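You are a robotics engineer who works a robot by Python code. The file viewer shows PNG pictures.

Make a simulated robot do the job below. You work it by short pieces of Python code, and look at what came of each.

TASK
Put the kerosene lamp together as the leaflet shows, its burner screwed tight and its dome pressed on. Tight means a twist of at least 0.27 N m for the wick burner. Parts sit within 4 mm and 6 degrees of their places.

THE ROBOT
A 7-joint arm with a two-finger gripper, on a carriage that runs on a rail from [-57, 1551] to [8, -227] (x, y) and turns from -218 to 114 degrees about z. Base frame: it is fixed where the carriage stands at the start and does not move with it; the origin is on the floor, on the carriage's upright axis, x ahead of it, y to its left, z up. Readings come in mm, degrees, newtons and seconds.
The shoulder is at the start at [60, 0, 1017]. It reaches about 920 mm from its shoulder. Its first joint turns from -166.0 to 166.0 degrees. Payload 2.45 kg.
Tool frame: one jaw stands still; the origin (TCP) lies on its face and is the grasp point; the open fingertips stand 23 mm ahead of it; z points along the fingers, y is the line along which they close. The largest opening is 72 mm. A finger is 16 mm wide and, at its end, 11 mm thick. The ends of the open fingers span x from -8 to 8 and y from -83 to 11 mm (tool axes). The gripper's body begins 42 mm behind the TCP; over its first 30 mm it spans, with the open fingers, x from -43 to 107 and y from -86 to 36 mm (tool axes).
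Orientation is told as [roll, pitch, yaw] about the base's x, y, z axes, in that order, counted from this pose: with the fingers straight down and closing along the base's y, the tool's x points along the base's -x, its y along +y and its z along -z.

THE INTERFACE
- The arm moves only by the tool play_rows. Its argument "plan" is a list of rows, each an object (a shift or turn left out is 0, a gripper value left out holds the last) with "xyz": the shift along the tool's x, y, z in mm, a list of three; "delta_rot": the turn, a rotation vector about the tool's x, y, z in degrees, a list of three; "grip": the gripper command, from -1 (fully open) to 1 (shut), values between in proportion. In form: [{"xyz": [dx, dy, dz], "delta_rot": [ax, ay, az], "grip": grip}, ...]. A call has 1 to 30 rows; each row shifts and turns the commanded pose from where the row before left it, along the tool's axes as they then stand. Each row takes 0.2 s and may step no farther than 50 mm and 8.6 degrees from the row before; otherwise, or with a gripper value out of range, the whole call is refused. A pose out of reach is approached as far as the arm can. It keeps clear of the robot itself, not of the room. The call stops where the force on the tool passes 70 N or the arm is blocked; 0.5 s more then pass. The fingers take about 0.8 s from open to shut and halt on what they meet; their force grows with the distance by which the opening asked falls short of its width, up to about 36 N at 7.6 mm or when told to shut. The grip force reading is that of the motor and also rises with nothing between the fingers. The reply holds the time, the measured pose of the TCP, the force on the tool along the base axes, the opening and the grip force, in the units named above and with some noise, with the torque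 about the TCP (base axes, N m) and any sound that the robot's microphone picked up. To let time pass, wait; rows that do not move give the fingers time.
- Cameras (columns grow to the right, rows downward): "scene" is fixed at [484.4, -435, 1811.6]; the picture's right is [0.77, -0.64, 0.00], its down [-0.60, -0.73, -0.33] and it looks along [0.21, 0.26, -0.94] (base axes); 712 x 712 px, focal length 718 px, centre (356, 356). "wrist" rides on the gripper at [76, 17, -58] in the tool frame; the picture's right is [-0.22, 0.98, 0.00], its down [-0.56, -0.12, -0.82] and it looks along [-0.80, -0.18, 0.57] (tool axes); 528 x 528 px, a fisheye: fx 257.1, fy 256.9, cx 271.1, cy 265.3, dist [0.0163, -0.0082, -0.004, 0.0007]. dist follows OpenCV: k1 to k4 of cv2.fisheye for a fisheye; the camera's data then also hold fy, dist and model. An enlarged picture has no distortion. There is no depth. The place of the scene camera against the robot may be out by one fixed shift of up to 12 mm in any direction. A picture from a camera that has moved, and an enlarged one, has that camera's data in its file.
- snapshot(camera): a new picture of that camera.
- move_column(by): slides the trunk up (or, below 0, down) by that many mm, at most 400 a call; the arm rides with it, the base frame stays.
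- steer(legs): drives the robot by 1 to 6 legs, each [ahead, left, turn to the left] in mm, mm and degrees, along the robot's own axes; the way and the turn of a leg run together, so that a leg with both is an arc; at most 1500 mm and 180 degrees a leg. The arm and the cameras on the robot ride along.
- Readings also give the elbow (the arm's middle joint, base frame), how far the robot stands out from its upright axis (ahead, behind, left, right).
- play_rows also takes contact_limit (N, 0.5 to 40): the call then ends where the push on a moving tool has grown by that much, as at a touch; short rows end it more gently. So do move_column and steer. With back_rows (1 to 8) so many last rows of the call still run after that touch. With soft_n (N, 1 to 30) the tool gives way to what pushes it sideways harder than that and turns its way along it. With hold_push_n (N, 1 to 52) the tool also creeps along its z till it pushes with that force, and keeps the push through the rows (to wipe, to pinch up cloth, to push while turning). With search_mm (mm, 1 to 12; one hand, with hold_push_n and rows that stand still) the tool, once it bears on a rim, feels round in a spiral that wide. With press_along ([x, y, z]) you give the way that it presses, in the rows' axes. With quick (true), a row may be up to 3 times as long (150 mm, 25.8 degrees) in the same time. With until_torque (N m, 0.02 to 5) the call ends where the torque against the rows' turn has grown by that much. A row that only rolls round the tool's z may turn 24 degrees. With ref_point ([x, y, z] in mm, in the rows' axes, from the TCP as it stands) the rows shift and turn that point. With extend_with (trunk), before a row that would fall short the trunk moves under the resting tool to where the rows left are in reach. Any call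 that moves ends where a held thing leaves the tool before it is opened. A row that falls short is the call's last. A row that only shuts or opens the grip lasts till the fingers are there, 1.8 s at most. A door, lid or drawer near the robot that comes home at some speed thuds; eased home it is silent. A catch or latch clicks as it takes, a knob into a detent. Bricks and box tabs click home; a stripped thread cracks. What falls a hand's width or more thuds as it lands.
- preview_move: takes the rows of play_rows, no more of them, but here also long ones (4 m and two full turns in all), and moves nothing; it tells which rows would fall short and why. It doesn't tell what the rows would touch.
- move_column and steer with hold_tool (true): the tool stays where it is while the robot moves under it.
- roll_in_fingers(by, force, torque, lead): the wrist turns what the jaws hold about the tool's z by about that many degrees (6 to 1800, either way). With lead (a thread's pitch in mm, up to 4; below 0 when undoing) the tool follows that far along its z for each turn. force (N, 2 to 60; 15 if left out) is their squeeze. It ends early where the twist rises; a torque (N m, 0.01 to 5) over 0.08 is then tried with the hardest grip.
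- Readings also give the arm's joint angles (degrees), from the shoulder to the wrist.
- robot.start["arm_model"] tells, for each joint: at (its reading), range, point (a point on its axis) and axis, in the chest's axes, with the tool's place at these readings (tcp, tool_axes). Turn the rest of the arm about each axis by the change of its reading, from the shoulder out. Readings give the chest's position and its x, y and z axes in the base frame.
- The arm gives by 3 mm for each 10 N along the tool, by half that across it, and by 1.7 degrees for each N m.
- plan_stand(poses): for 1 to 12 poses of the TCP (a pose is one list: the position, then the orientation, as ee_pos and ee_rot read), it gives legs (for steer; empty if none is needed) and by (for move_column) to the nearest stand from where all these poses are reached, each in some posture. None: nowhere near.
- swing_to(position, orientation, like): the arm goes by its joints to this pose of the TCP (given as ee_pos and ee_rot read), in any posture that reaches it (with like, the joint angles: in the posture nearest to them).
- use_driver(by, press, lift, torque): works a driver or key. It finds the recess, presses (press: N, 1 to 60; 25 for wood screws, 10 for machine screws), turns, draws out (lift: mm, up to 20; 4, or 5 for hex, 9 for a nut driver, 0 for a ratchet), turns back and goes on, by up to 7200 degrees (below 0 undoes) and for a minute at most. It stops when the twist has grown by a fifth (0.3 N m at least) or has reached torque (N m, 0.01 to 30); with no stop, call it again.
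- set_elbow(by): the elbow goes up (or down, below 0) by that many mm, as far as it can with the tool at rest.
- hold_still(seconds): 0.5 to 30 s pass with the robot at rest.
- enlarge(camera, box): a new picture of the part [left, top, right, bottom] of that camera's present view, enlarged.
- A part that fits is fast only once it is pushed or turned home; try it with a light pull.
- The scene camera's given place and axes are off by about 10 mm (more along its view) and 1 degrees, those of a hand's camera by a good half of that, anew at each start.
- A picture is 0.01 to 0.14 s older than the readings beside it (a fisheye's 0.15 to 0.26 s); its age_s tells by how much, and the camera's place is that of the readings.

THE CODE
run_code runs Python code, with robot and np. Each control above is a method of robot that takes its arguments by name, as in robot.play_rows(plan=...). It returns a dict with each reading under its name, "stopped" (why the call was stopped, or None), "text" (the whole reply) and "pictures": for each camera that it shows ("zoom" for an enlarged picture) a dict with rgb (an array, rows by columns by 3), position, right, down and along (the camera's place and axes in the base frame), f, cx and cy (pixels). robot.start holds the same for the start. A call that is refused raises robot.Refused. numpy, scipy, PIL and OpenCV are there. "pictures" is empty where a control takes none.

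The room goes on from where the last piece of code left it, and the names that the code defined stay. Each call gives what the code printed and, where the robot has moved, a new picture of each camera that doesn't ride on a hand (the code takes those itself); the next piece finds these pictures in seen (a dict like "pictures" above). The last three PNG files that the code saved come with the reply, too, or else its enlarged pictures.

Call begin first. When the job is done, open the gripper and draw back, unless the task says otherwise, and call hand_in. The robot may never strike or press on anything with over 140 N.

Request:
begin()

```text
The code runs in /workdir/runs/start0.
clock: 0.0
ee_pos: [346.5, -227.1, 1137.4]
ee_rot: [0.0, 0.0, 0.0]
ft_force: [-0.2, -0.4, -0.3]
moment: [0.02, -0.02, 0.02]
grip_width: 72.1
gripper_force: 0.0
joint angles: [0.7, 3.1, -39.5, 112.4, -19.5, 76.9, -62.7]
elbow: [113.9, -23.3, 1420.2]
trunk travel left (down, up): [-500.0, 90.0]
robot x, y, heading: [-1.9, -1.4, 0.1]
stands out: [409.0, 228.0, 1766.0, 442.0]
chest position: [-0.5, -0.5, 1016.8]
chest axes: [[1.0, 0.0, 0.0], [0.0, 1.0, 0.0], [0.0, 0.0, 1.0]]
at 0 s; pictures: scene
```

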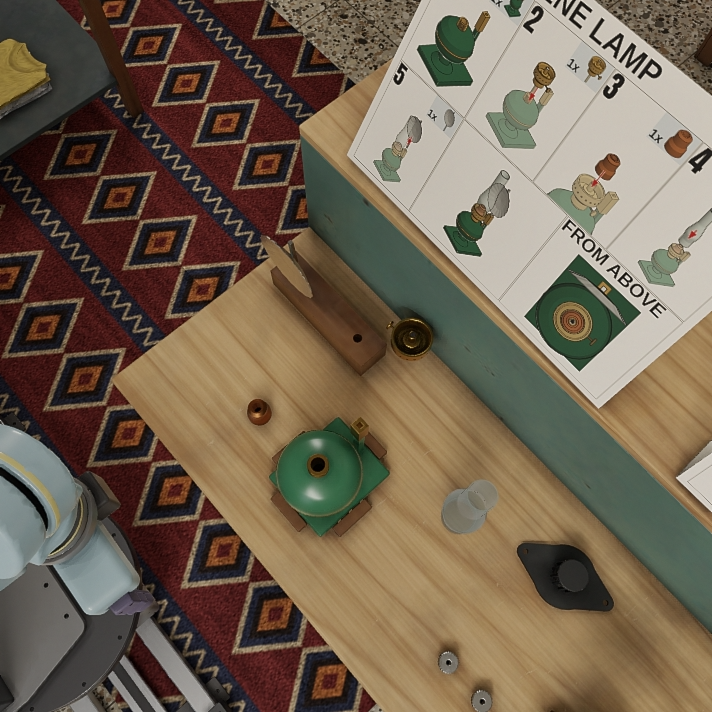

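```python
from PIL import Image
import json
print({k:(v if k not in('pictures',) else list(v)) for k,v in robot.start.items()})
def save(p,n):
    Image.fromarray(np.asarray(p['rgb']).astype(np.uint8)).save(n)
for i,b in enumerate([[340,0,600,260],[500,20,712,232],[490,200,712,422]]):
    r=robot.enlarge(camera='scene',box=b); save(r['pictures']['zoom'],f'z{i}.png')
print({k:v for k,v in r['pictures']['zoom'].items() if k!='rgb'}, r['pictures']['zoom']['rgb'].shape)
```

```text
{'stopped': None, 'text': 'clock: 0.0\nee_pos: [346.5, -227.1, 1137.4]\nee_rot: [0.0, 0.0, 0.0]\nft_force: [-0.2, -0.4, -0.3]\nmoment: [0.02, -0.02, 0.02]\ngrip_width: 72.1\ngripper_force: 0.0\njoint angles: [0.7, 3.1, -39.5, 112.4, -19.5, 76.9, -62.7]\nelbow: [113.9, -23.3, 1420.2]\ntrunk travel left (down, up): [-500.0, 90.0]\nrobot x, y, heading: [-1.9, -1.4, 0.1]\nstands out: [409.0, 228.0, 1766.0, 442.0]\nchest position: [-0.5, -0.5, 1016.8]\nchest axes: [[1.0, 0.0, 0.0], [0.0, 1.0, 0.0], [0.0, 0.0, 1.0]]', 'clock': 0.0, 'ee_pos': [346.5, -227.1, 1137.4], 'ee_rot': [0.0, 0.0, 0.0], 'ft_force': [-0.2, -0.4, -0.3], 'moment': [0.02, -0.02, 0.02], 'grip_width': 72.1, 'gripper_force': 0.0, 'joint angles': [0.7, 3.1, -39.5, 112.4, -19.5, 76.9, -62.7], 'elbow': [113.9, -23.3, 1420.2], 'trunk travel left (down, up)': [-500.0, 90.0], 'robot x, y, heading': [-1.9, -1.4, 0.1], 'stands out': [409.0, 228.0, 1766.0, 442.0], 'chest position': [-0.5, -0.5, 1016.8], 'chest axes': [[1.0, 0.0, 0.0], [0.0, 1.0, 0.0], [0.0, 0.0, 1.0]], 'pictures': ['scene', 'wrist'], 'arm_model': {'at': [0.68, 3.1, -39.49, 112.42, -19.5, 76.94, -62.72], 'range': [[-164.0, 164.0], [-84.0, 118.0], [-147.0, 147.0], [2.0, 147.0], [-164.0, 164.0], [-164.0, 164.0], [-172.0, 172.0]], 'point': [[60.0, 0.0, -168.4], [60.0, 0.0, 0.0], [66.6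, -0.1, 121.6], [111.2, -24.9, 403.7], [195.2, -96.2, 394.9], [346.1, -227.6, 302.4], [346.1, -227.6, 232.4]], 'axis': [[0.0, 0.0, -1.0], [0.0119, 0.9999, 0.0], [0.0541, -0.0006, 0.9985], [0.6442, 0.7641, -0.0344], [0.6847, -0.5961, -0.4195], [0.7697, 0.3969, -0.5001], [0.0001, -0.0001, -1.0]], 'slides': [False, False, False, False, False, False, False], 'tcp': [346.2, -227.6, 120.8], 'tool_axes': [[-1.0, 0.0, -0.0001], [0.0, 1.0, -0.0001], [0.0001, -0.0001, -1.0]]}}
{'position': array([ 484.4, -435. , 1811.6]), 'right': array([ 0.7689, -0.6394,  0.    ]), 'down': array([-0.603 , -0.7251, -0.3324]), 'along': array([ 0.2126,  0.2556, -0.9431]), 'f': 2302.0, 'cx': -429.8, 'cy': 500.3, 'age_s': 0.072} (712, 712, 3)
at 0 s; pictures: z0.png, z1.png, z2.png
```

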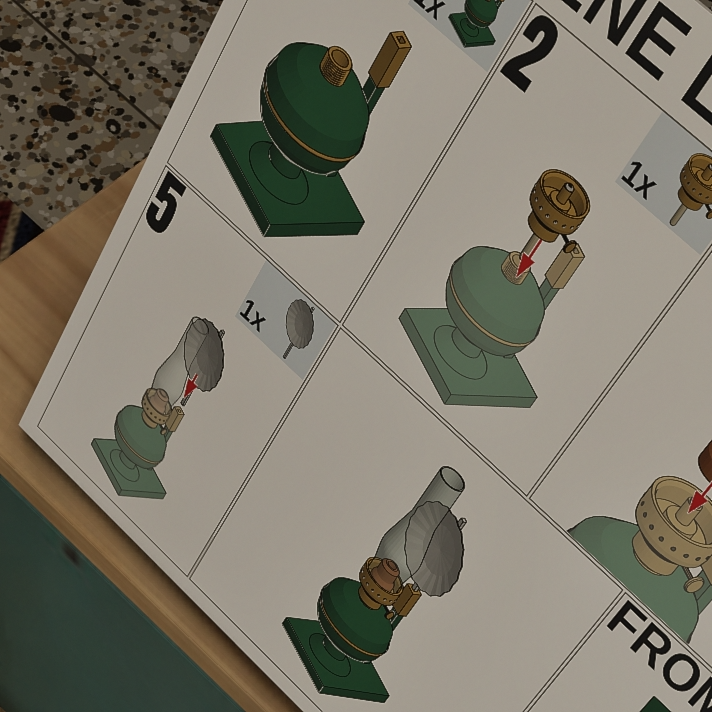

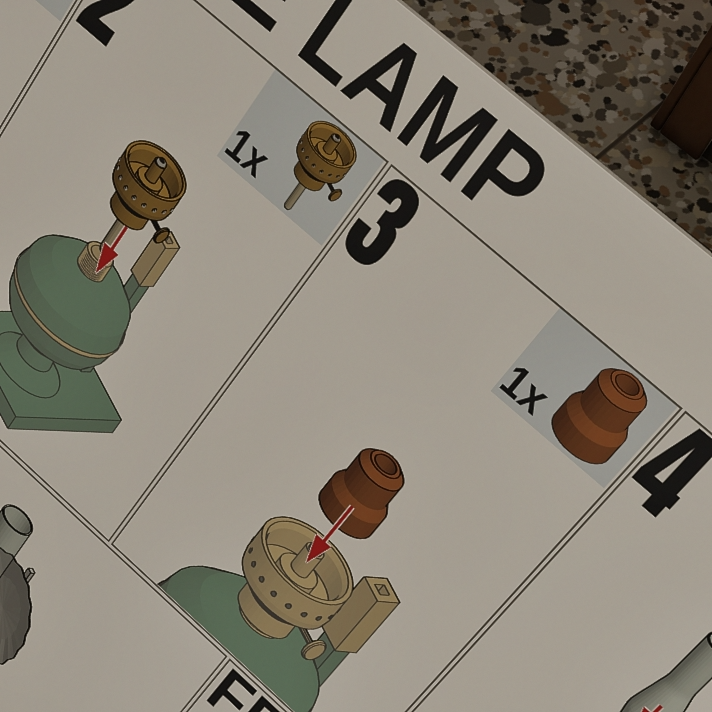

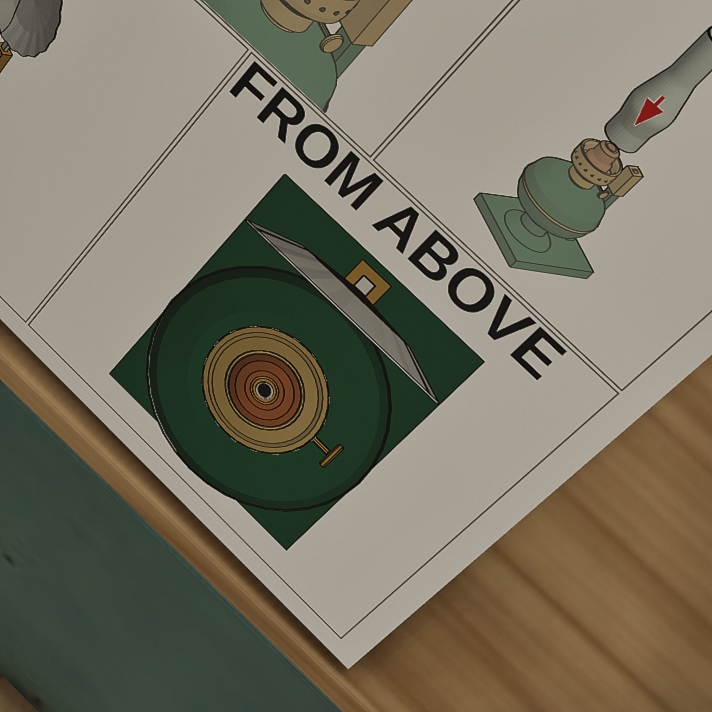

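```python
for i,b in enumerate([[240,220,450,430],[240,380,420,560],[420,440,640,660]]):
    r=robot.enlarge(camera='scene',box=b); save(r['pictures']['zoom'],f'z{i}.png')
```

```text
at 0 s; pictures: z0.png, z1.png, z2.png
```

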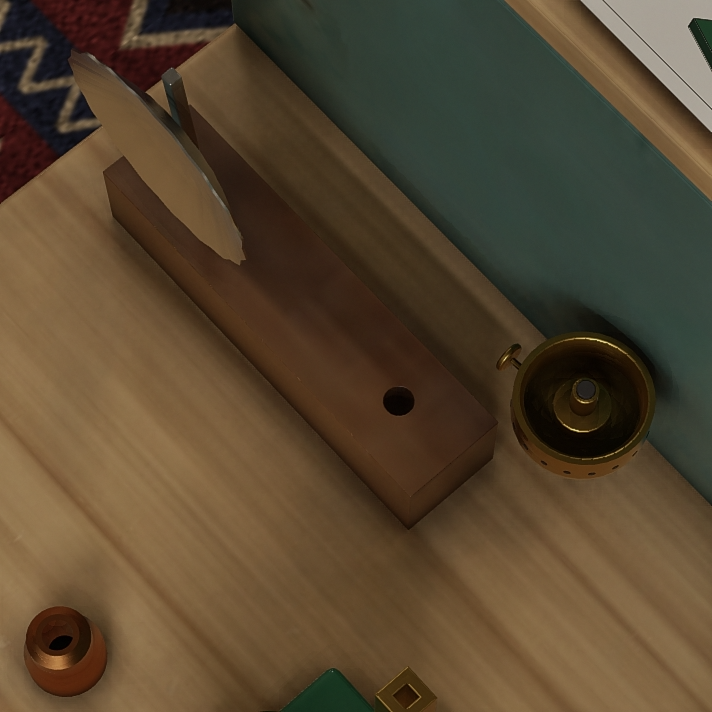

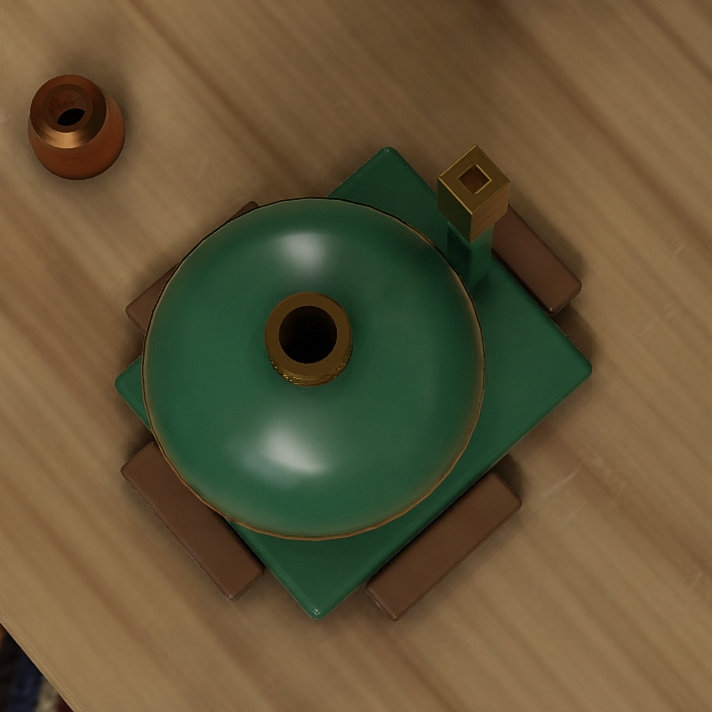

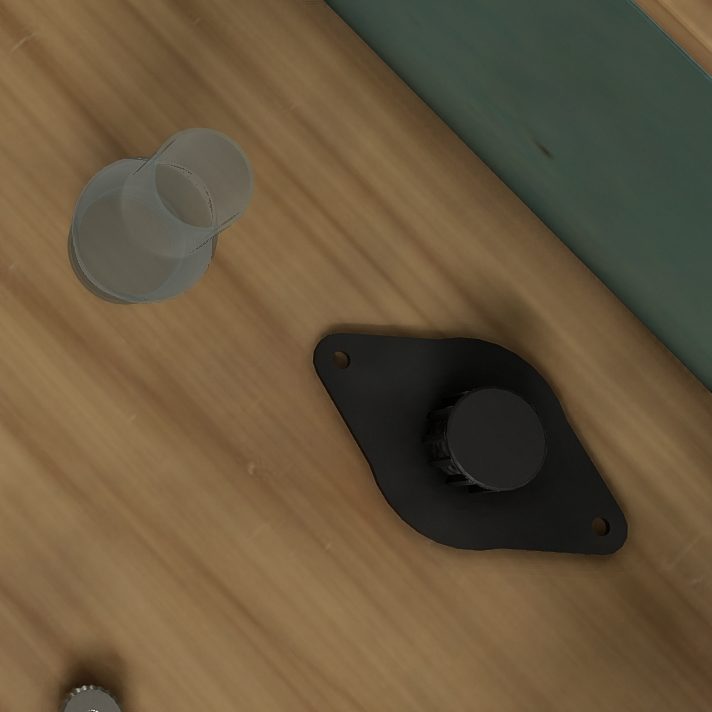

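```python
r=robot.snapshot(camera='wrist'); save(r['pictures']['wrist'],'w.png')
print({k:v for k,v in r['pictures']['wrist'].items() if k!='rgb'})
for i,b in enumerate([[360,290,460,390],[430,160,540,270]]):
    r=robot.enlarge(camera='scene',box=b); save(r['pictures']['zoom'],f'z{i}.png')
```

```text
{'position': array([ 271.3, -209.1, 1195.9]), 'right': array([ 2.200e-01,  9.755e-01, -3.000e-04]), 'down': array([ 0.5593, -0.1259,  0.8194]), 'along': array([ 0.7992, -0.1805, -0.5732]), 'f': 257.1, 'cx': 271.1, 'cy': 265.3, 'fy': 256.9, 'dist': array([ 0.0163, -0.0082, -0.004 ,  0.0007]), 'model': 'fisheye', 'age_s': 0.212}
at 0 s; pictures: w.png, z0.png, z1.png
```

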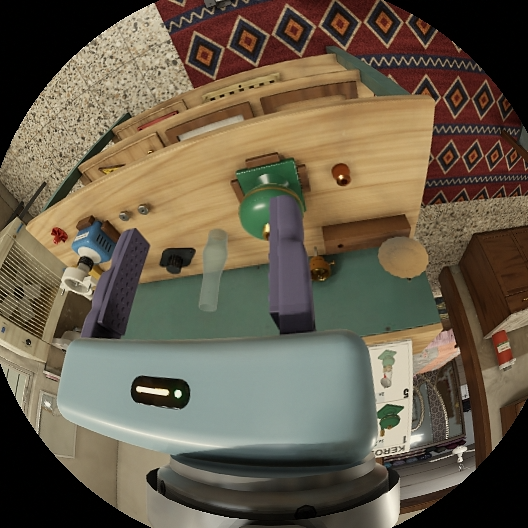

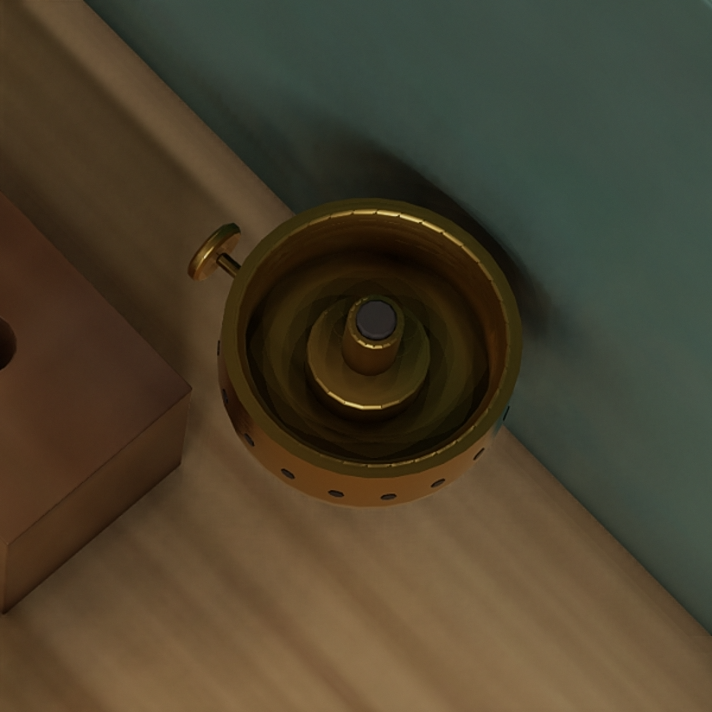

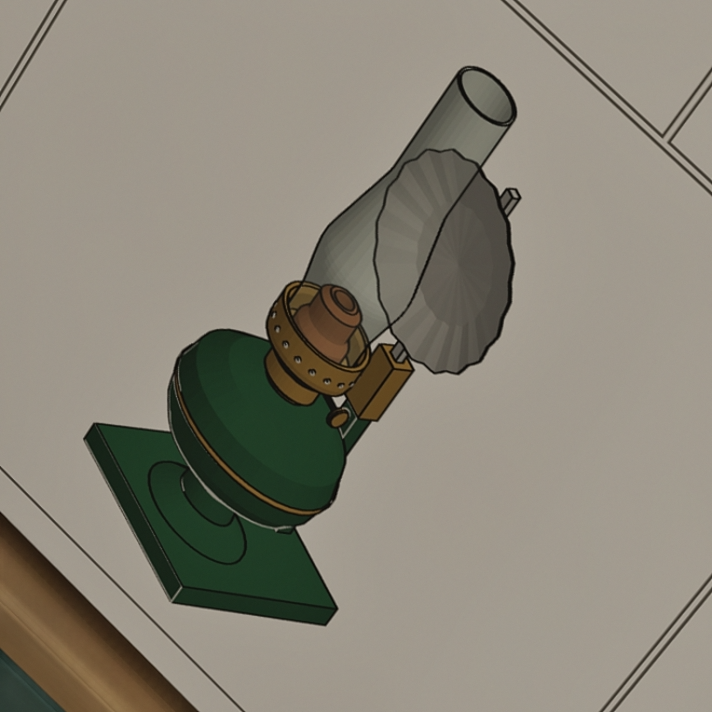

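```python
import cv2
from scipy.spatial.transform import Rotation as Rot
def ray(p,u,v):
    if p.get('model')=='fisheye':
        K=np.array([[p['f'],0,p['cx']],[0,p['fy'],p['cy']],[0,0,1]])
        xd=(u-p['cx'])/p['f']; yd=(v-p['cy'])/p['fy']; td=np.hypot(xd,yd); t=td; k=p['dist']
        for _ in range(20):
            t-= (t*(1+k[0]*t**2+k[1]*t**4+k[2]*t**6+k[3]*t**8)-td)/(1+3*k[0]*t**2+5*k[1]*t**4+7*k[2]*t**6+9*k[3]*t**8)
        s=np.sin(t)/max(td,1e-9); d=np.array([xd*s,yd*s,np.cos(t)])
    else:
        d=np.array([(u-p['cx'])/p['f'],(v-p['cy'])/p.get('fy',p['f']),1.])
    d=d[0]*np.array(p['right'])+d[1]*np.array(p['down'])+d[2]*np.array(p['along'])
    return np.array(p['position'],float), d/np.linalg.norm(d)
def proj(p,X):
    X=np.array(X,float)-p['position']; c=np.array([X@p['right'],X@p['down'],X@p['along']])
    if p.get('model')=='fisheye':
        r=np.hypot(c[0],c[1]); t=np.arctan2(r,c[2]); k=p['dist']; td=t*(1+k[0]*t**2+k[1]*t**4+k[2]*t**6+k[3]*t**8)
        return np.array([p['cx']+p['f']*td*c[0]/r,p['cy']+p['fy']*td*c[1]/r])
    return np.array([p['cx']+p['f']*c[0]/c[2],p['cy']+p.get('fy',p['f'])*c[1]/c[2]])
def tri(rays):
    A=np.zeros((3,3));b=np.zeros(3)
    for o,d in rays:
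        M=np.eye(3)-np.outer(d,d);A+=M;b+=M@o
    X=np.linalg.solve(A,b)
    return X,[round(float(np.linalg.norm(np.cross(X-o,d))),1) for o,d in rays]
def atz(p,u,v,z):
    o,d=ray(p,u,v); return o+d*(z-o[2])/d[2]
S=robot.snapshot(camera='scene')['pictures']['scene']
W0=r0=robot.snapshot(camera='wrist')['pictures']['wrist']
Z={}
for i,b in enumerate([[290,140,450,300],[180,140,340,320]]):
    r=robot.enlarge(camera='wrist',box=b); save(r['pictures']['zoom'],f'z{i}.png'); Z[i]=r['pictures']['zoom']
    print({k:v for k,v in Z[i].items() if k!='rgb'},Z[i]['rgb'].shape)
np.set_printoptions(precision=2,suppress=True)
print('table corner',tri([ray(S,113,380),ray(W0,434,97)]))
print('dome',tri([ray(S,258,408),ray(W0,342,180)]))
print('burner',tri([ray(S,413,335),ray(W0,321,272)]))
print('hole',tri([ray(S,357.5,338.5),ray(W0,338,243)]))
print('chim top',tri([ray(S,482,495),ray(W0,208,307)]))
```

```text
{'position': array([ 271.3, -209.1, 1195.9]), 'right': array([ 2.200e-01,  9.755e-01, -3.000e-04]), 'down': array([ 0.5593, -0.1259,  0.8194]), 'along': array([ 0.7992, -0.1805, -0.5732]), 'f': 622.8, 'cx': -46.4, 'cy': 414.6, 'age_s': 0.212} (528, 528, 3)
{'position': array([ 271.3, -209.1, 1195.9]), 'right': array([ 2.200e-01,  9.755e-01, -3.000e-04]), 'down': array([ 0.5593, -0.1259,  0.8194]), 'along': array([ 0.7992, -0.1805, -0.5732]), 'f': 677.7, 'cx': 299.2, 'cy': 375.0, 'age_s': 0.212} (528, 528, 3)
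table corner (array([413.92,  33.97, 801.95]), [4.6, 4.6])
dome (array([ 548.35, -144.83,  838.14]), [2.0, 2.0])
burner (array([ 778.96, -205.52,  868.76]), [1.1, 1.1])
hole (array([ 722.29, -155.15,  836.79]), [3.6, 3.6])
chim top (array([ 676.04, -429.59,  983.53]), [3.6, 3.6])
at 0 s; pictures: z0.png, z1.png
```

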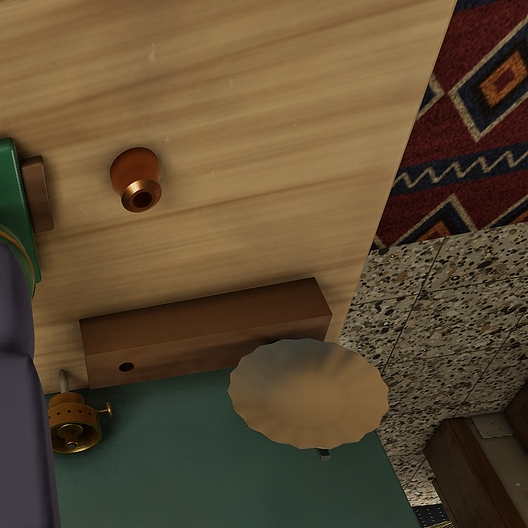

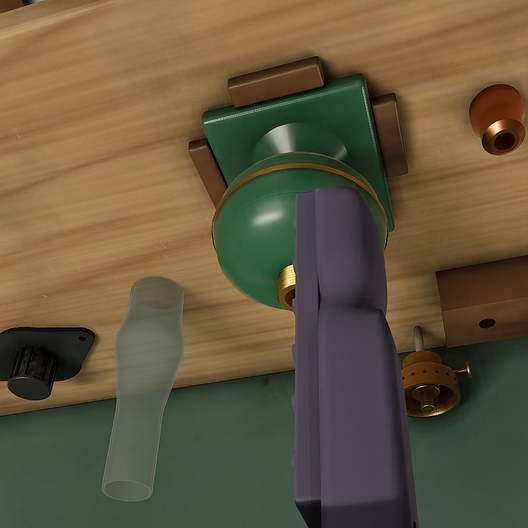

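```python
for n,(u,v) in dict(c=(113,380),front=(383,712),wb0=(308,227),wb1=(712,633),wb2=(500,420),blk=(360,376),base_corner=(320,536),chim=(459,514)).items():
    print(n,atz(S,u,v,800))
print('wall top corner',tri([ray(S,300,127),ray(W0,441,326)]))
for z in (950,1000,1050): print(z,atz(S,300,127,z),atz(S,712,533,z))
big=cv2.resize(np.asarray(W0['rgb']),None,fx=2,fy=2,interpolation=cv2.INTER_CUBIC)
Image.fromarray(big[::-1,::-1]).save('w.png')
```

```text
c [412.42  39.77 800.  ]
front [ 431.83 -551.98  800.  ]
wb0 [793.09  55.93 800.  ]
wb1 [ 825.5  -757.36  800.  ]
wb2 [ 810.01 -369.85  800.  ]
blk [ 696.93 -188.75  800.  ]
base_corner [ 506.87 -330.72  800.  ]
chim [ 673.72 -430.81  800.  ]
wall top corner (array([ 804.52,   56.98, 1036.23]), [4.7, 4.7])
950 [839.53 117.6  950.  ] [ 858.67 -637.05  950.  ]
1000 [ 818.92   85.54 1000.  ] [ 836.95 -625.32 1000.  ]
1050 [ 798.31   53.47 1050.  ] [ 815.23 -613.6  1050.  ]
at 0 s; pictures: w.png
```

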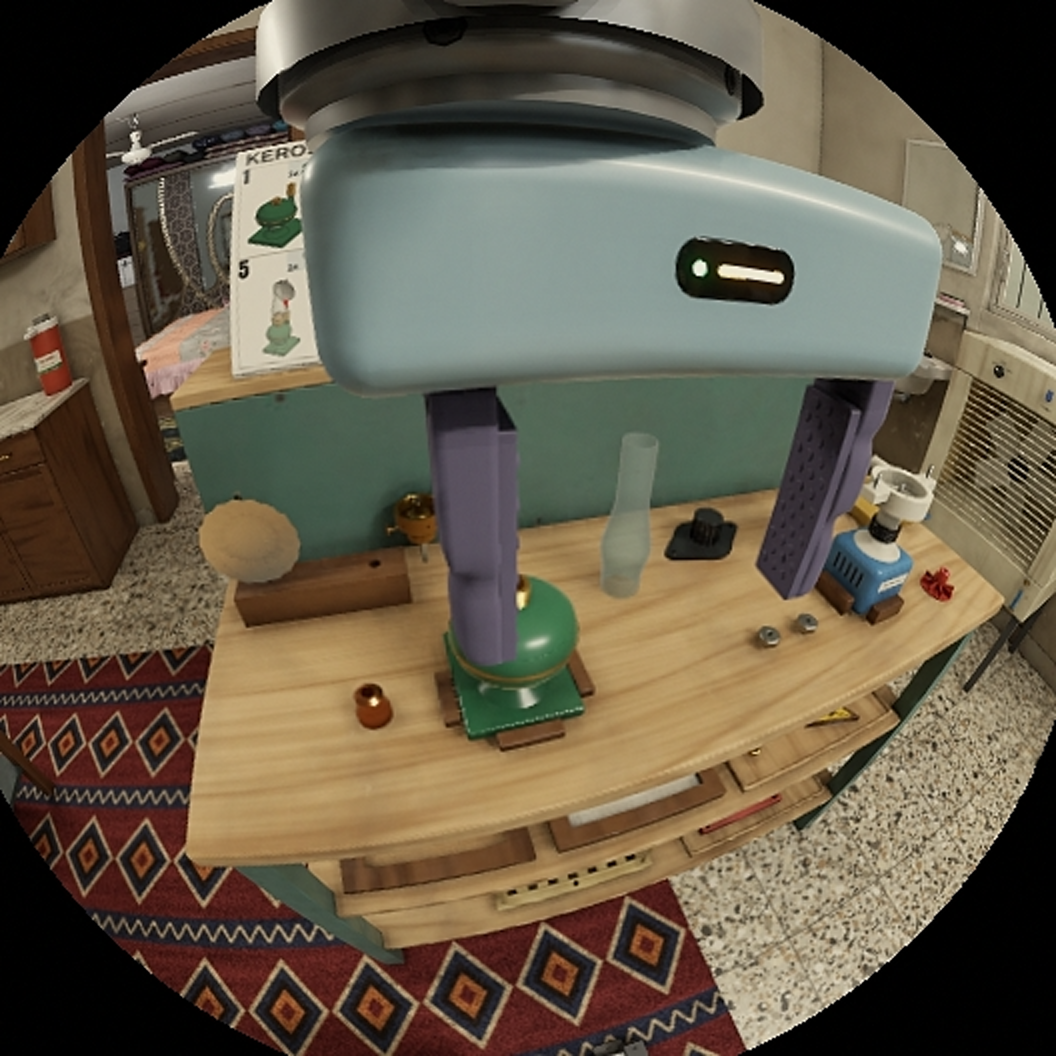

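```python
R0=np.diag([-1.,1,-1])
def Rof(rpy): return Rot.from_euler('xyz',rpy,degrees=True).as_matrix()@R0
def rpyof(R): return Rot.from_matrix(R@R0.T).as_euler('xyz',degrees=True)
last=robot.start
def rd(r,full=False):
    global last
    last=r
    print('t',r.get('clock'),'pos',r['ee_pos'],'rot',r['ee_rot'],'F',r['ft_force'],'M',r['moment'],'w',r['grip_width'],'gf',r['gripper_force'],'stop',r['stopped'])
    if full: print(r['text'])
    return r
def cur():
    return np.array(last['ee_pos'],float),Rof(last['ee_rot'])
def mkrows(p0,Ra,p1,Rb,step=30,astep=7,grip=None,nmin=1):
    rv=Rot.from_matrix(Ra.T@Rb).as_rotvec(); 
    n=int(max(nmin,np.ceil(np.linalg.norm(p1-p0)/step),np.ceil(np.degrees(np.linalg.norm(rv))/astep)))
    rows=[];Rc=Ra
    for i in range(n):
        row={'xyz':[float(x) for x in Rc.T@((p1-p0)/n)],'delta_rot':[float(x) for x in np.degrees(rv)/n]}
        if grip is not None: row['grip']=grip
        rows.append(row); Rc=Rc@Rot.from_rotvec(rv/n).as_matrix()
    return rows
def go(p,rpy=None,step=30,astep=7,quiet=False,**kw):
    global last
    p0,Ra=cur(); Rb=Ra if rpy is None else (Rof(rpy) if np.ndim(rpy)==1 else rpy)
    rows=mkrows(p0,Ra,np.array(p,float),Rb,step,astep)
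    for i in range(0,len(rows),30):
        r=robot.play_rows(plan=rows[i:i+30],**kw); last=r
        if r['stopped']: break
    if not quiet or r['stopped']: rd(r)
    return r
def prev(p,rpy):
    p0,Ra=cur(); Rb=Rof(rpy) if np.ndim(rpy)==1 else rpy
    print(robot.preview_move(plan=mkrows(p0,Ra,np.array(p,float),Rb,45,8)[:30])['text'])
views=[]
def snap(name=None,keep=True):
    global last
    r=robot.snapshot(camera='wrist'); p=r['pictures']['wrist']
    if 'ee_pos' in r: last=r
    p['ee_pos']=np.array(last['ee_pos']);p['ee_rot']=np.array(last['ee_rot'])
    if keep: views.append(p)
    if name: Image.fromarray(cv2.resize(np.asarray(p['rgb']),None,fx=1.5,fy=1.5,interpolation=cv2.INTER_CUBIC)[::-1,::-1]).save(name)
    return p
def zoomat(X,half=40,name=None,cam='wrist',W=None):
    if W is None: W=snap(keep=False) if cam=='wrist' else S
    u,v=proj(W,X); N=528 if cam=='wrist' else 712
    b=[int(np.clip(u-half,0,N-2*half)),int(np.clip(v-half,0,N-2*half))]; b+= [b[0]+2*half,b[1]+2*half]
    p=robot.enlarge(camera=cam,box=b)['pictures']['zoom']
    p['ee_pos']=np.array(last['ee_pos']);p['ee_rot']=np.array(last['ee_rot'])
    if name: save(p,name)
    return p
r=robot.snapshot(camera='wrist'); print(r.keys()); print(r['text'])
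snap()
prev([600,-130,1060],[0,0,0])
go([600,-130,1060],[0,0,0])
snap('w.png')
zb=zoomat([775,-205,850],45,'z0.png')
```

```text
dict_keys(['stopped', 'text', 'taken', 'pictures'])
taken
every row is in reach
t 2.5 pos [602.4, -131.5, 1061.2] rot [0.0, 0.1, 0.0] F [0.5, -0.5, -0.1] M [0.0, -0.02, 0.01] w 72.1 gf 0.0 stop None
at 2 s; pictures: scene, w.png, z0.png
```

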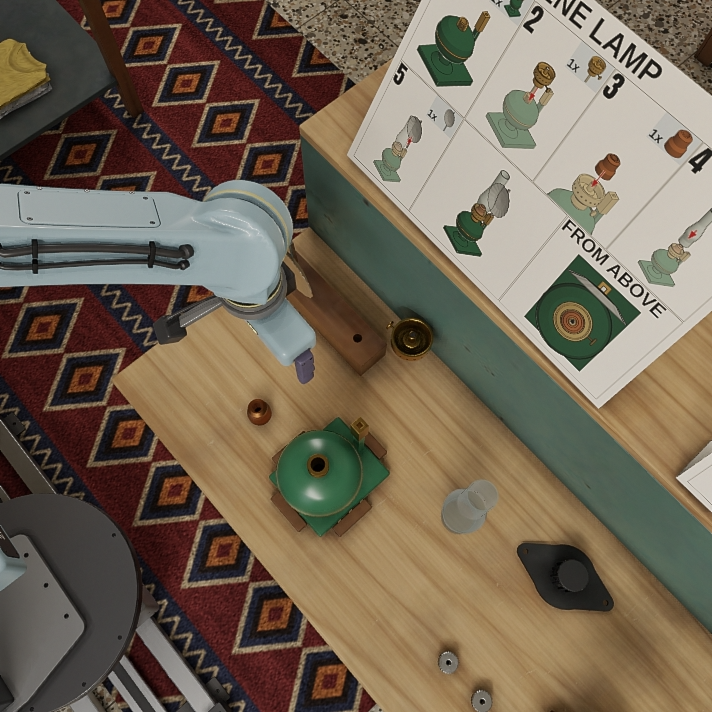

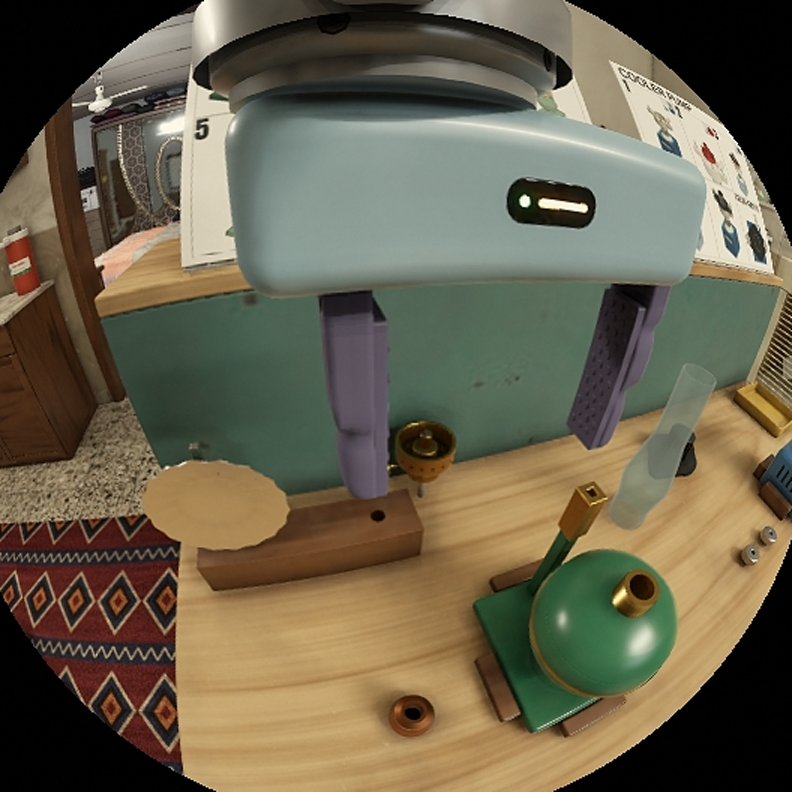

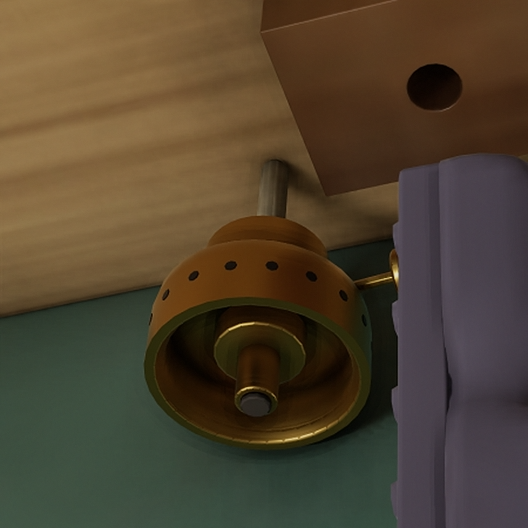

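```python
LM={'neck':np.array([556.,-262,930]),'dome':np.array([548.,-143,836]),'hole':np.array([722.,-155,836]),'wick':np.array([777.,-205,872]),'sock':np.array([640.,-262,950])}
Wc=views[-1]
def flip(u,v): return (791-u+0.5)/1.5-0.5,(791-v+0.5)/1.5-0.5
print('neck',tri([ray(S,318,464.5),ray(Wc,*flip(641,585))]))
print('sock',tri([ray(S,360.5,425),ray(Wc,*flip(592,492))]))
print('dome',tri([ray(S,257.5,406),ray(Wc,*flip(412,712))]))
print('hole',tri([ray(S,357.5,338.5),ray(Wc,*flip(377,516))]))
print('wick',tri([ray(S,412.8,335),ray(Wc,*flip(425,436))]))
print('rodtop',tri([ray(S,290.5,242),ray(Wc,*flip(196,445))]))
print('chimtop',tri([ray(S,482,495),ray(Wc,*flip(700,377))]))
r=robot.hold_still(seconds=0.5); rd(r,True)
```

```text
neck (array([ 562.36, -274.67,  931.28]), [6.5, 6.5])
sock (array([ 630.  , -271.74,  945.89]), [4.3, 4.3])
dome (array([ 554.81, -140.35,  841.93]), [5.2, 5.2])
hole (array([ 721.58, -153.34,  849.95]), [2.4, 2.4])
wick (array([ 774.62, -209.02,  885.35]), [1.9, 1.9])
rodtop (array([709.95, -32.05, 967.54]), [3.5, 3.5])
chimtop (array([ 678.66, -431.16,  980.59]), [4.0, 4.0])
t 3.0 pos [602.4, -131.5, 1061.1] rot [0.0, 0.0, 0.0] F [-0.3, 0.2, 0.0] M [-0.01, 0.01, 0.0] w 72.1 gf 0.0 stop None
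clock: 3.0
ee_pos: [602.4, -131.5, 1061.1]
ee_rot: [0.0, 0.0, 0.0]
ft_force: [-0.3, 0.2, 0.0]
mean force: [0.21, -0.1, 0.01]
moment: [-0.01, 0.01, 0.0]
grip_width: 72.1
gripper_force: 0.0
joint angles: [-4.8, 34.6, -29.8, 82.5, -4.9, 79.9, -50.2]
elbow: [316.2, 3.1, 1332.8]
trunk travel left (down, up): [-500.0, 90.0]
robot x, y, heading: [-1.9, -1.4, 0.1]
stands out: [667.0, 228.0, 1766.0, 442.0]
chest position: [-0.5, -0.5, 1017.1]
chest axes: [[1.0, 0.0, 0.0], [0.0, 1.0, 0.0], [0.0, 0.0, 1.0]]
at 3 s; pictures: scene
```

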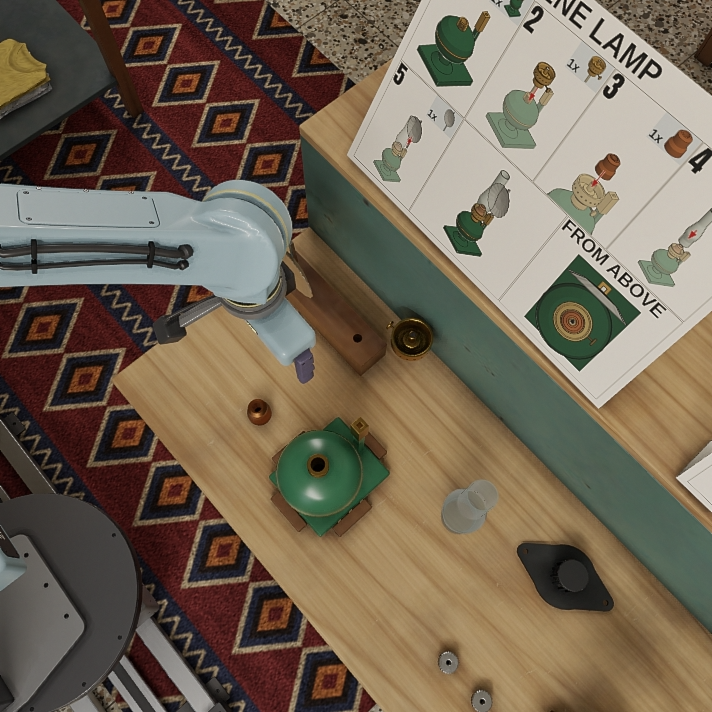

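```python
LM={'neck':np.array([562.,-275,931]),'dome':np.array([555.,-140,842]),'hole':np.array([722.,-153,848]),'wick':np.array([775.,-209,884]),'sock':np.array([630.,-272,946])}
cal=[]
def calview():
    W=snap(); d={'W':W}
    for k,X in LM.items():
        u,v=proj(W,X)
        if np.hypot(u-271,v-265)<270 and 30<u<498 and 30<v<498: d[k]=zoomat(X,44,W=W)
    cal.append(d)
calview()
for p,o in [([540,-220,1040],[0,0,0]),([560,-150,1050],[0,12,-45]),([580,-280,1050],[0,12,45]),([560,-200,1050],[20,5,0]),([560,-200,1050],[-20,5,0]),([600,-180,1040],[0,-18,0]),([550,-190,1050],[0,25,0])]:
    go(p,o); last=robot.hold_still(seconds=0.5); calview()
def montage(ims,cols,name,sz=None):
    ims=[np.asarray(i) if sz is None else cv2.resize(np.asarray(i),(sz,sz),interpolation=cv2.INTER_AREA) for i in ims]
    while len(ims)%cols: ims.append(np.zeros_like(ims[0]))
    Image.fromarray(np.vstack([np.hstack(ims[i:i+cols]) for i in range(0,len(ims),cols)])).save(name)
montage([d['W']['rgb'][::-1,::-1] for d in cal],3,'m0.png')
montage([d[k]['rgb'] if k in d else np.zeros((528,528,3),np.uint8) for d in cal for k in LM],5,'m1.png',200)
```

```text
t 4.2 pos [538.8, -220.7, 1041.2] rot [0.1, -0.1, 0.0] F [-0.3, 0.6, -0.1] M [0.04, -0.01, -0.03] w 72.1 gf 0.0 stop None
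t 6.5 pos [560.7, -149.9, 1047.9] rot [0.2, 12.1, -45.1] F [-0.5, 0.0, 0.2] M [0.01, -0.02, 0.02] w 72.1 gf 0.0 stop None
t 10.1 pos [578.1, -278.6, 1049.2] rot [0.1, 12.4, 44.9] F [0.0, -0.6, -0.4] M [0.01, -0.01, 0.0] w 72.1 gf 0.2 stop None
t 12.7 pos [559.2, -202.5, 1050.0] rot [20.0, 4.7, 0.1] F [0.5, -0.6, -0.4] M [0.03, 0.0, 0.01] w 72.1 gf 0.0 stop None
t 14.8 pos [560.5, -198.0, 1052.6] rot [-20.0, 5.0, 0.2] F [0.2, -0.2, 0.0] M [0.01, 0.04, 0.01] w 72.1 gf 0.1 stop None
t 16.7 pos [601.4, -180.2, 1039.3] rot [-0.1, -17.7, 0.1] F [0.5, -0.3, -0.5] M [0.0, 0.01, 0.04] w 72.1 gf 0.1 stop None
t 19.0 pos [549.3, -191.3, 1049.3] rot [0.2, 24.8, -0.2] F [-0.1, 0.1, -0.5] M [-0.02, -0.03, 0.03] w 72.1 gf 0.1 stop None
at 19 s; pictures: scene, m0.png, m1.png
```

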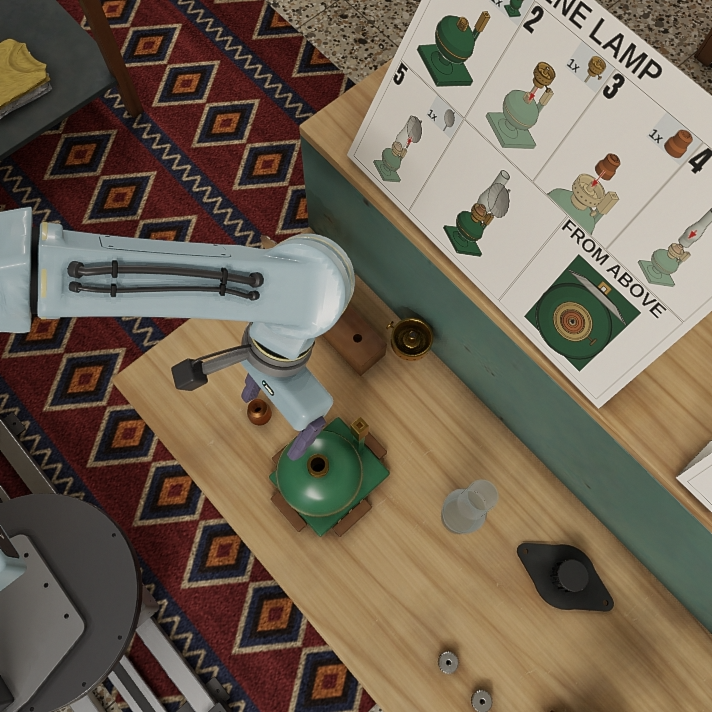

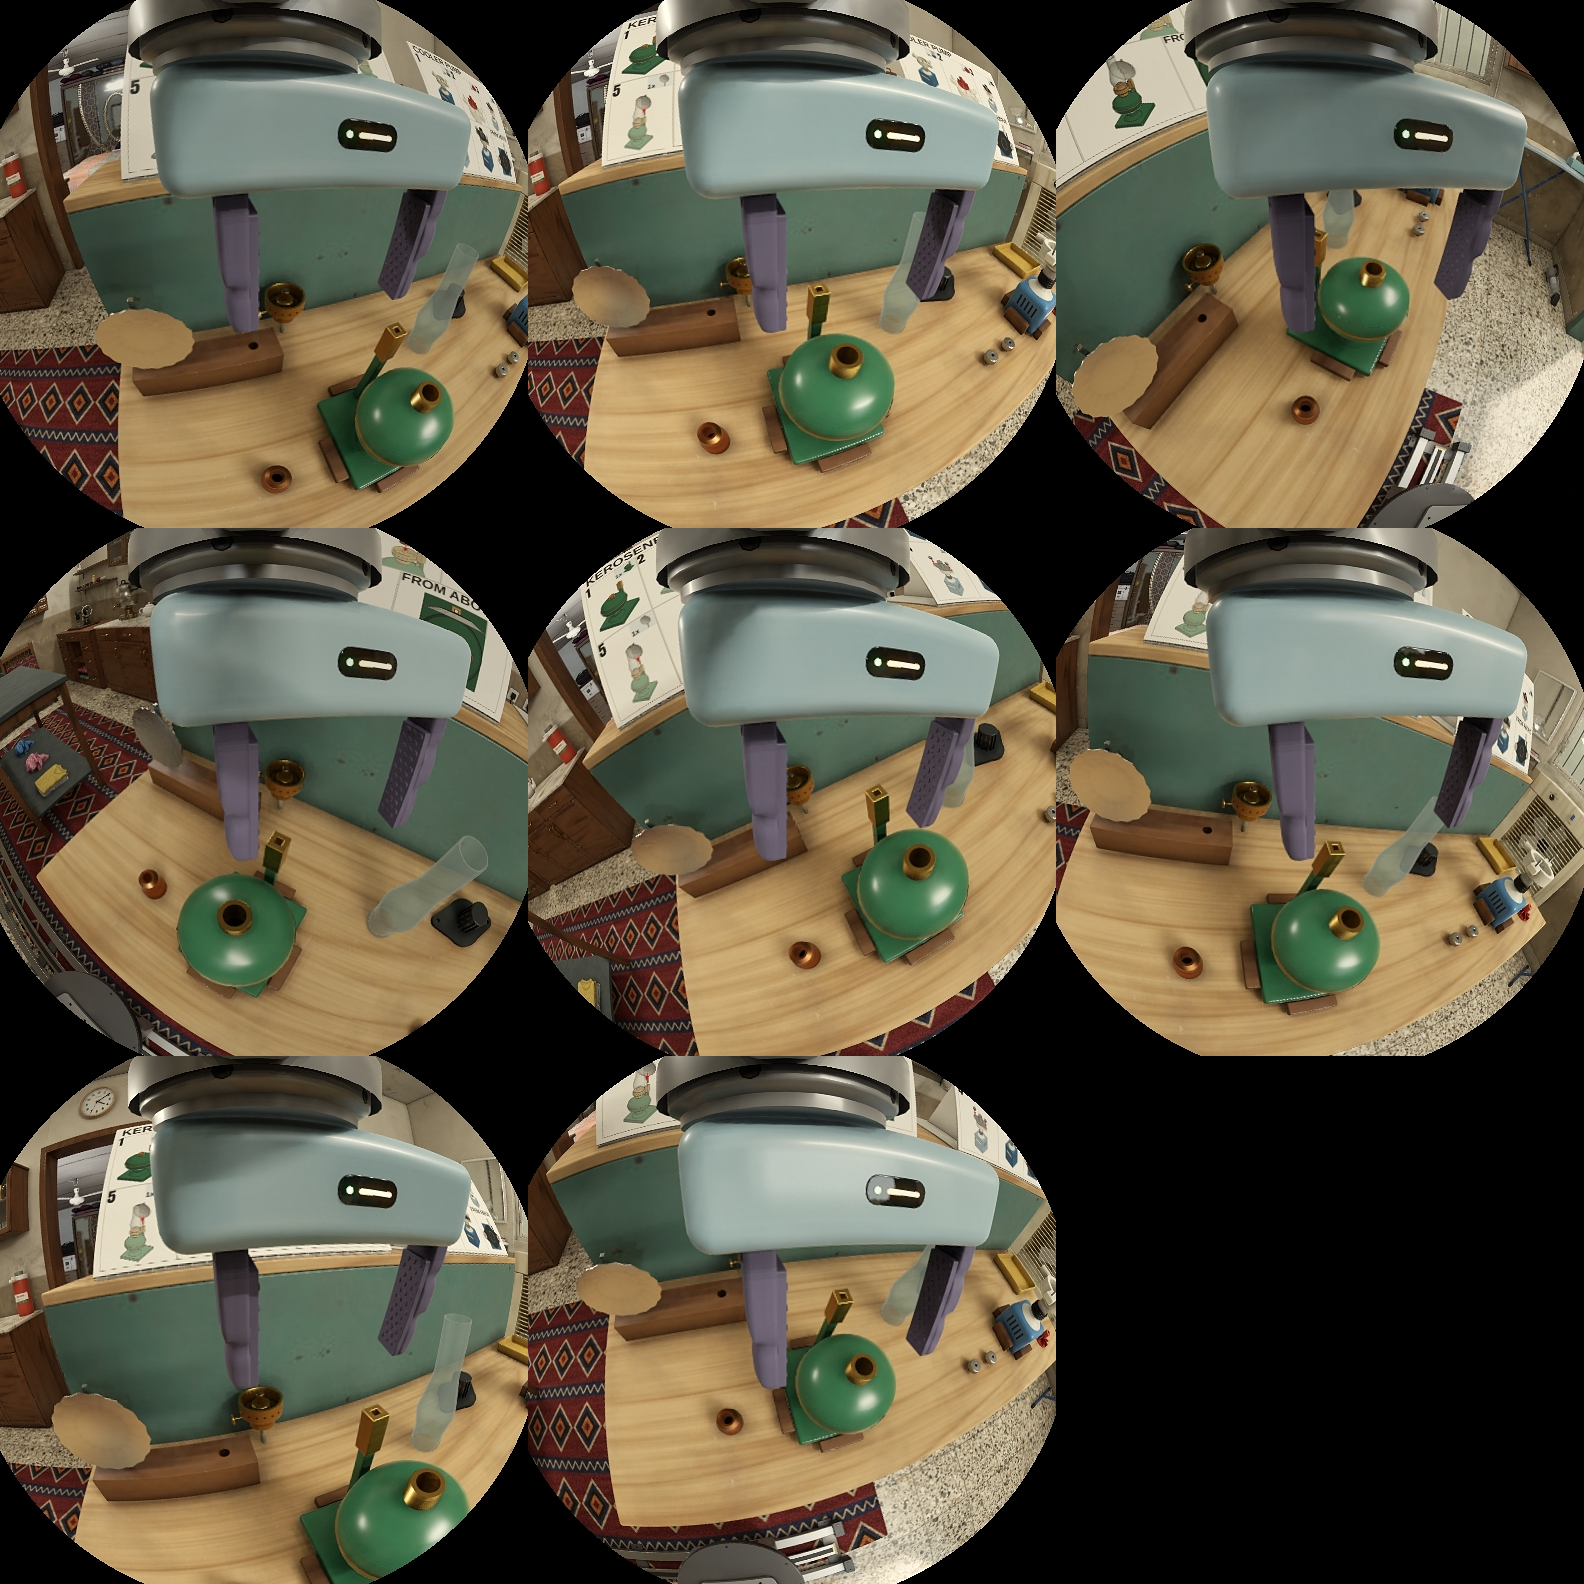

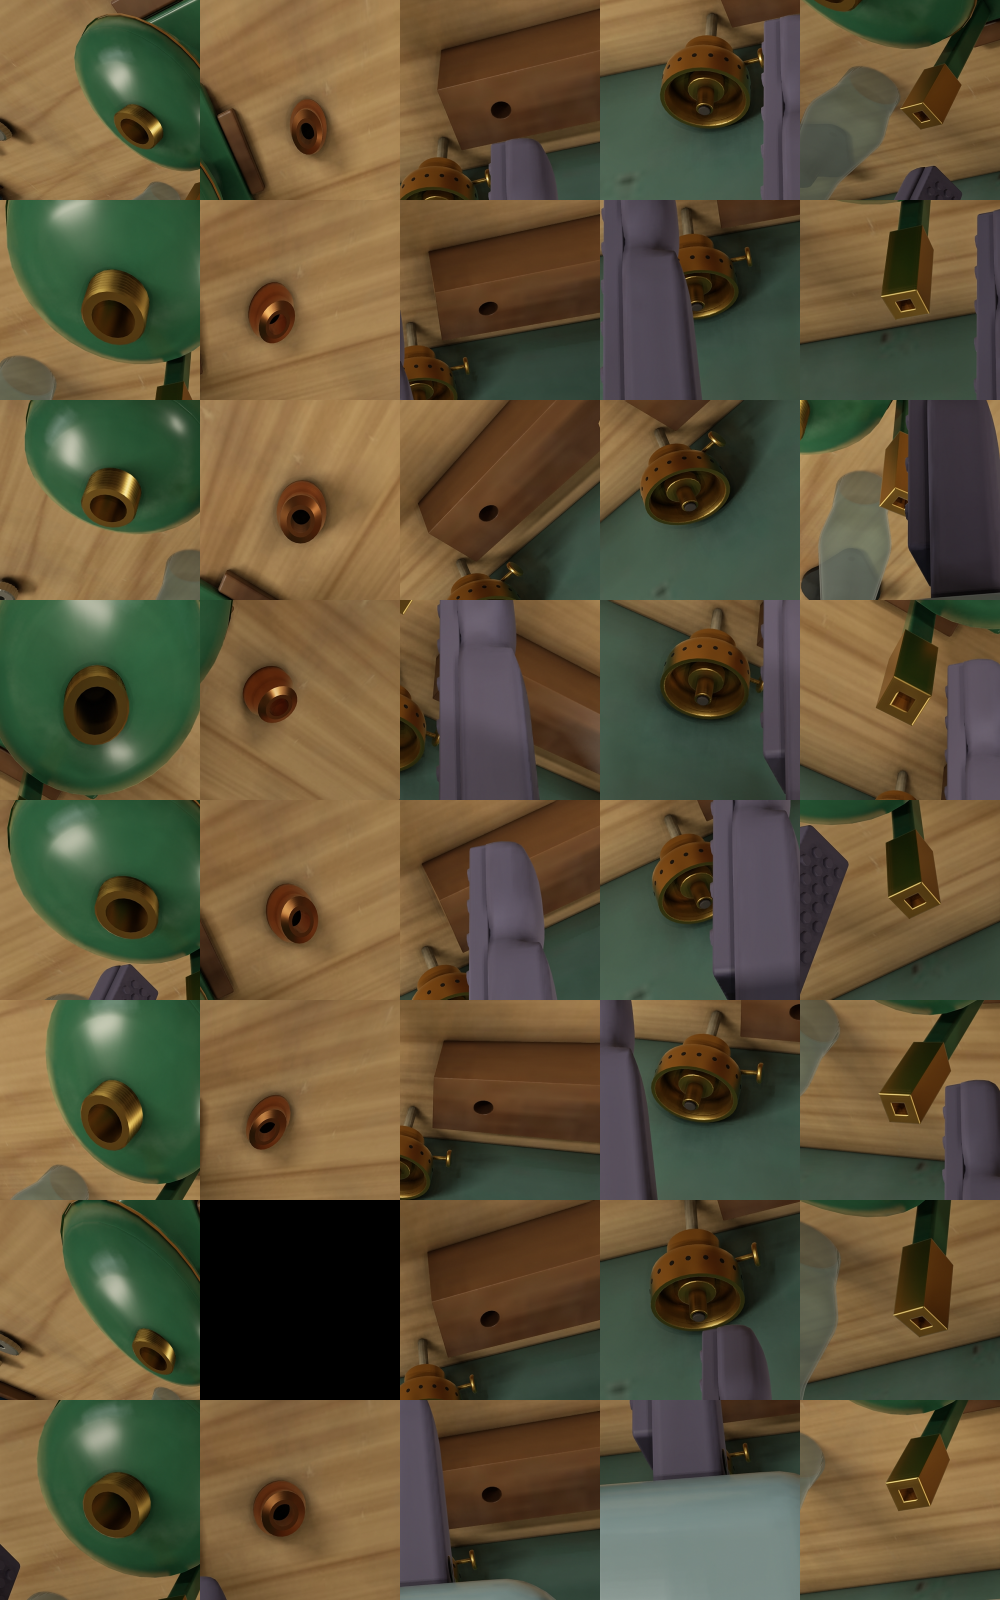

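```python
from scipy.optimize import least_squares
picks=[dict(neck=(135,131),dome=(108,131),hole=(101,109),wick=(104,109),sock=(121,116)),
dict(neck=(114,119),dome=(76,124),hole=(88,108),sock=(105,104)),
dict(neck=(108,109),dome=(101,120),hole=(88,113),wick=(89,107),sock=(99,102)),
dict(neck=(96,109),dome=(78,105),wick=(103,101),sock=(103,102)),
dict(neck=(127,114),dome=(96,119),wick=(102,104),sock=(115,101)),
dict(neck=(105,123),dome=(66,128),hole=(83,107),wick=(90,106),sock=(100,108)),
dict(neck=(152,158),hole=(89,118),wick=(98,115),sock=(121,120)),
dict(neck=(114,111),dome=(81,113),hole=(91,94),sock=(107,94))]
HE=np.zeros(6)
def fix(p,he=None):
    he=HE if he is None else he
    q=dict(p); R=Rof(p['ee_rot']); dR=R@Rot.from_rotvec(np.radians(he[3:])).as_matrix()@R.T
    q['position']=np.array(p['position'])+R@he[:3]
    for k in('right','down','along'): q[k]=dR@np.array(p[k])
    return q
names=list(LM)
def res(x):
    he=x[:6]; out=[]
    for d,pk in zip(cal,picks):
        for k,(u,v) in pk.items():
            X=x[6+3*names.index(k):9+3*names.index(k)]
            o,dd=ray(fix(d[k],he),(u+.5)*2.64-.5,(v+.5)*2.64-.5)
            out+=list(np.cross(X-o,dd))
    return np.r_[out,he[:3]*0.05,he[3:]*0.3]
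x0=np.r_[np.zeros(6),np.concatenate([LM[k] for k in names])]
s=least_squares(res,x0); print(s.x[:6]); print(dict(zip(names,s.x[6:].reshape(-1,3))))
e=np.linalg.norm(s.fun[:-6].reshape(-1,3),axis=1); print(e, np.sqrt((e**2).mean()))
print(np.sqrt(np.diag(np.linalg.inv(s.jac.T@s.jac)))*0.4)
for d in cal:
    p=d['W'];R=Rof(p['ee_rot']); print(R.T@(p['position']-p['ee_pos']),R.T@p['along'])
```

```text
[ 0.47 -0.03 -7.07  0.27  0.68  0.19]
{'neck': array([ 562.12, -276.57,  937.41]), 'dome': array([ 555.09, -144.57,  831.49]), 'hole': array([ 726.41, -156.41,  843.08]), 'wick': array([ 774.25, -212.8 ,  890.7 ]), 'sock': array([ 629.46, -273.77,  950.76])}
[0.51 1.42 0.38 0.68 0.98 0.31 1.09 1.   0.5  0.84 0.65 0.27 0.24 0.86
 1.53 0.59 0.9  0.49 1.34 1.29 1.   1.12 0.61 0.99 0.93 0.93 0.45 1.58
 0.99 1.02 0.64 1.81 0.76 0.38 0.19] 0.92668095891925
[0.62 0.6  0.54 0.1  0.13 0.08 0.31 0.39 0.67 0.31 0.31 0.86 0.85 0.28
 1.16 0.64 0.29 0.73 0.33 0.37 0.59]
[ 74.6  17.5 -57.7] [-0.8  -0.18  0.58]
[ 75.1  17.6 -59.2] [-0.8  -0.18  0.57]
[ 75.68  19.02 -59.4 ] [-0.8  -0.18  0.57]
[ 76.3   16.75 -59.38] [-0.8  -0.18  0.57]
[ 73.71  20.21 -56.86] [-0.8  -0.18  0.57]
[ 74.27  17.06 -57.62] [-0.8  -0.17  0.57]
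[ 76.14  16.36 -57.39] [-0.8  -0.18  0.57]
[ 73.58  17.43 -58.03] [-0.8  -0.18  0.57]
at 19 s; pictures: none, as the robot has not moved
```

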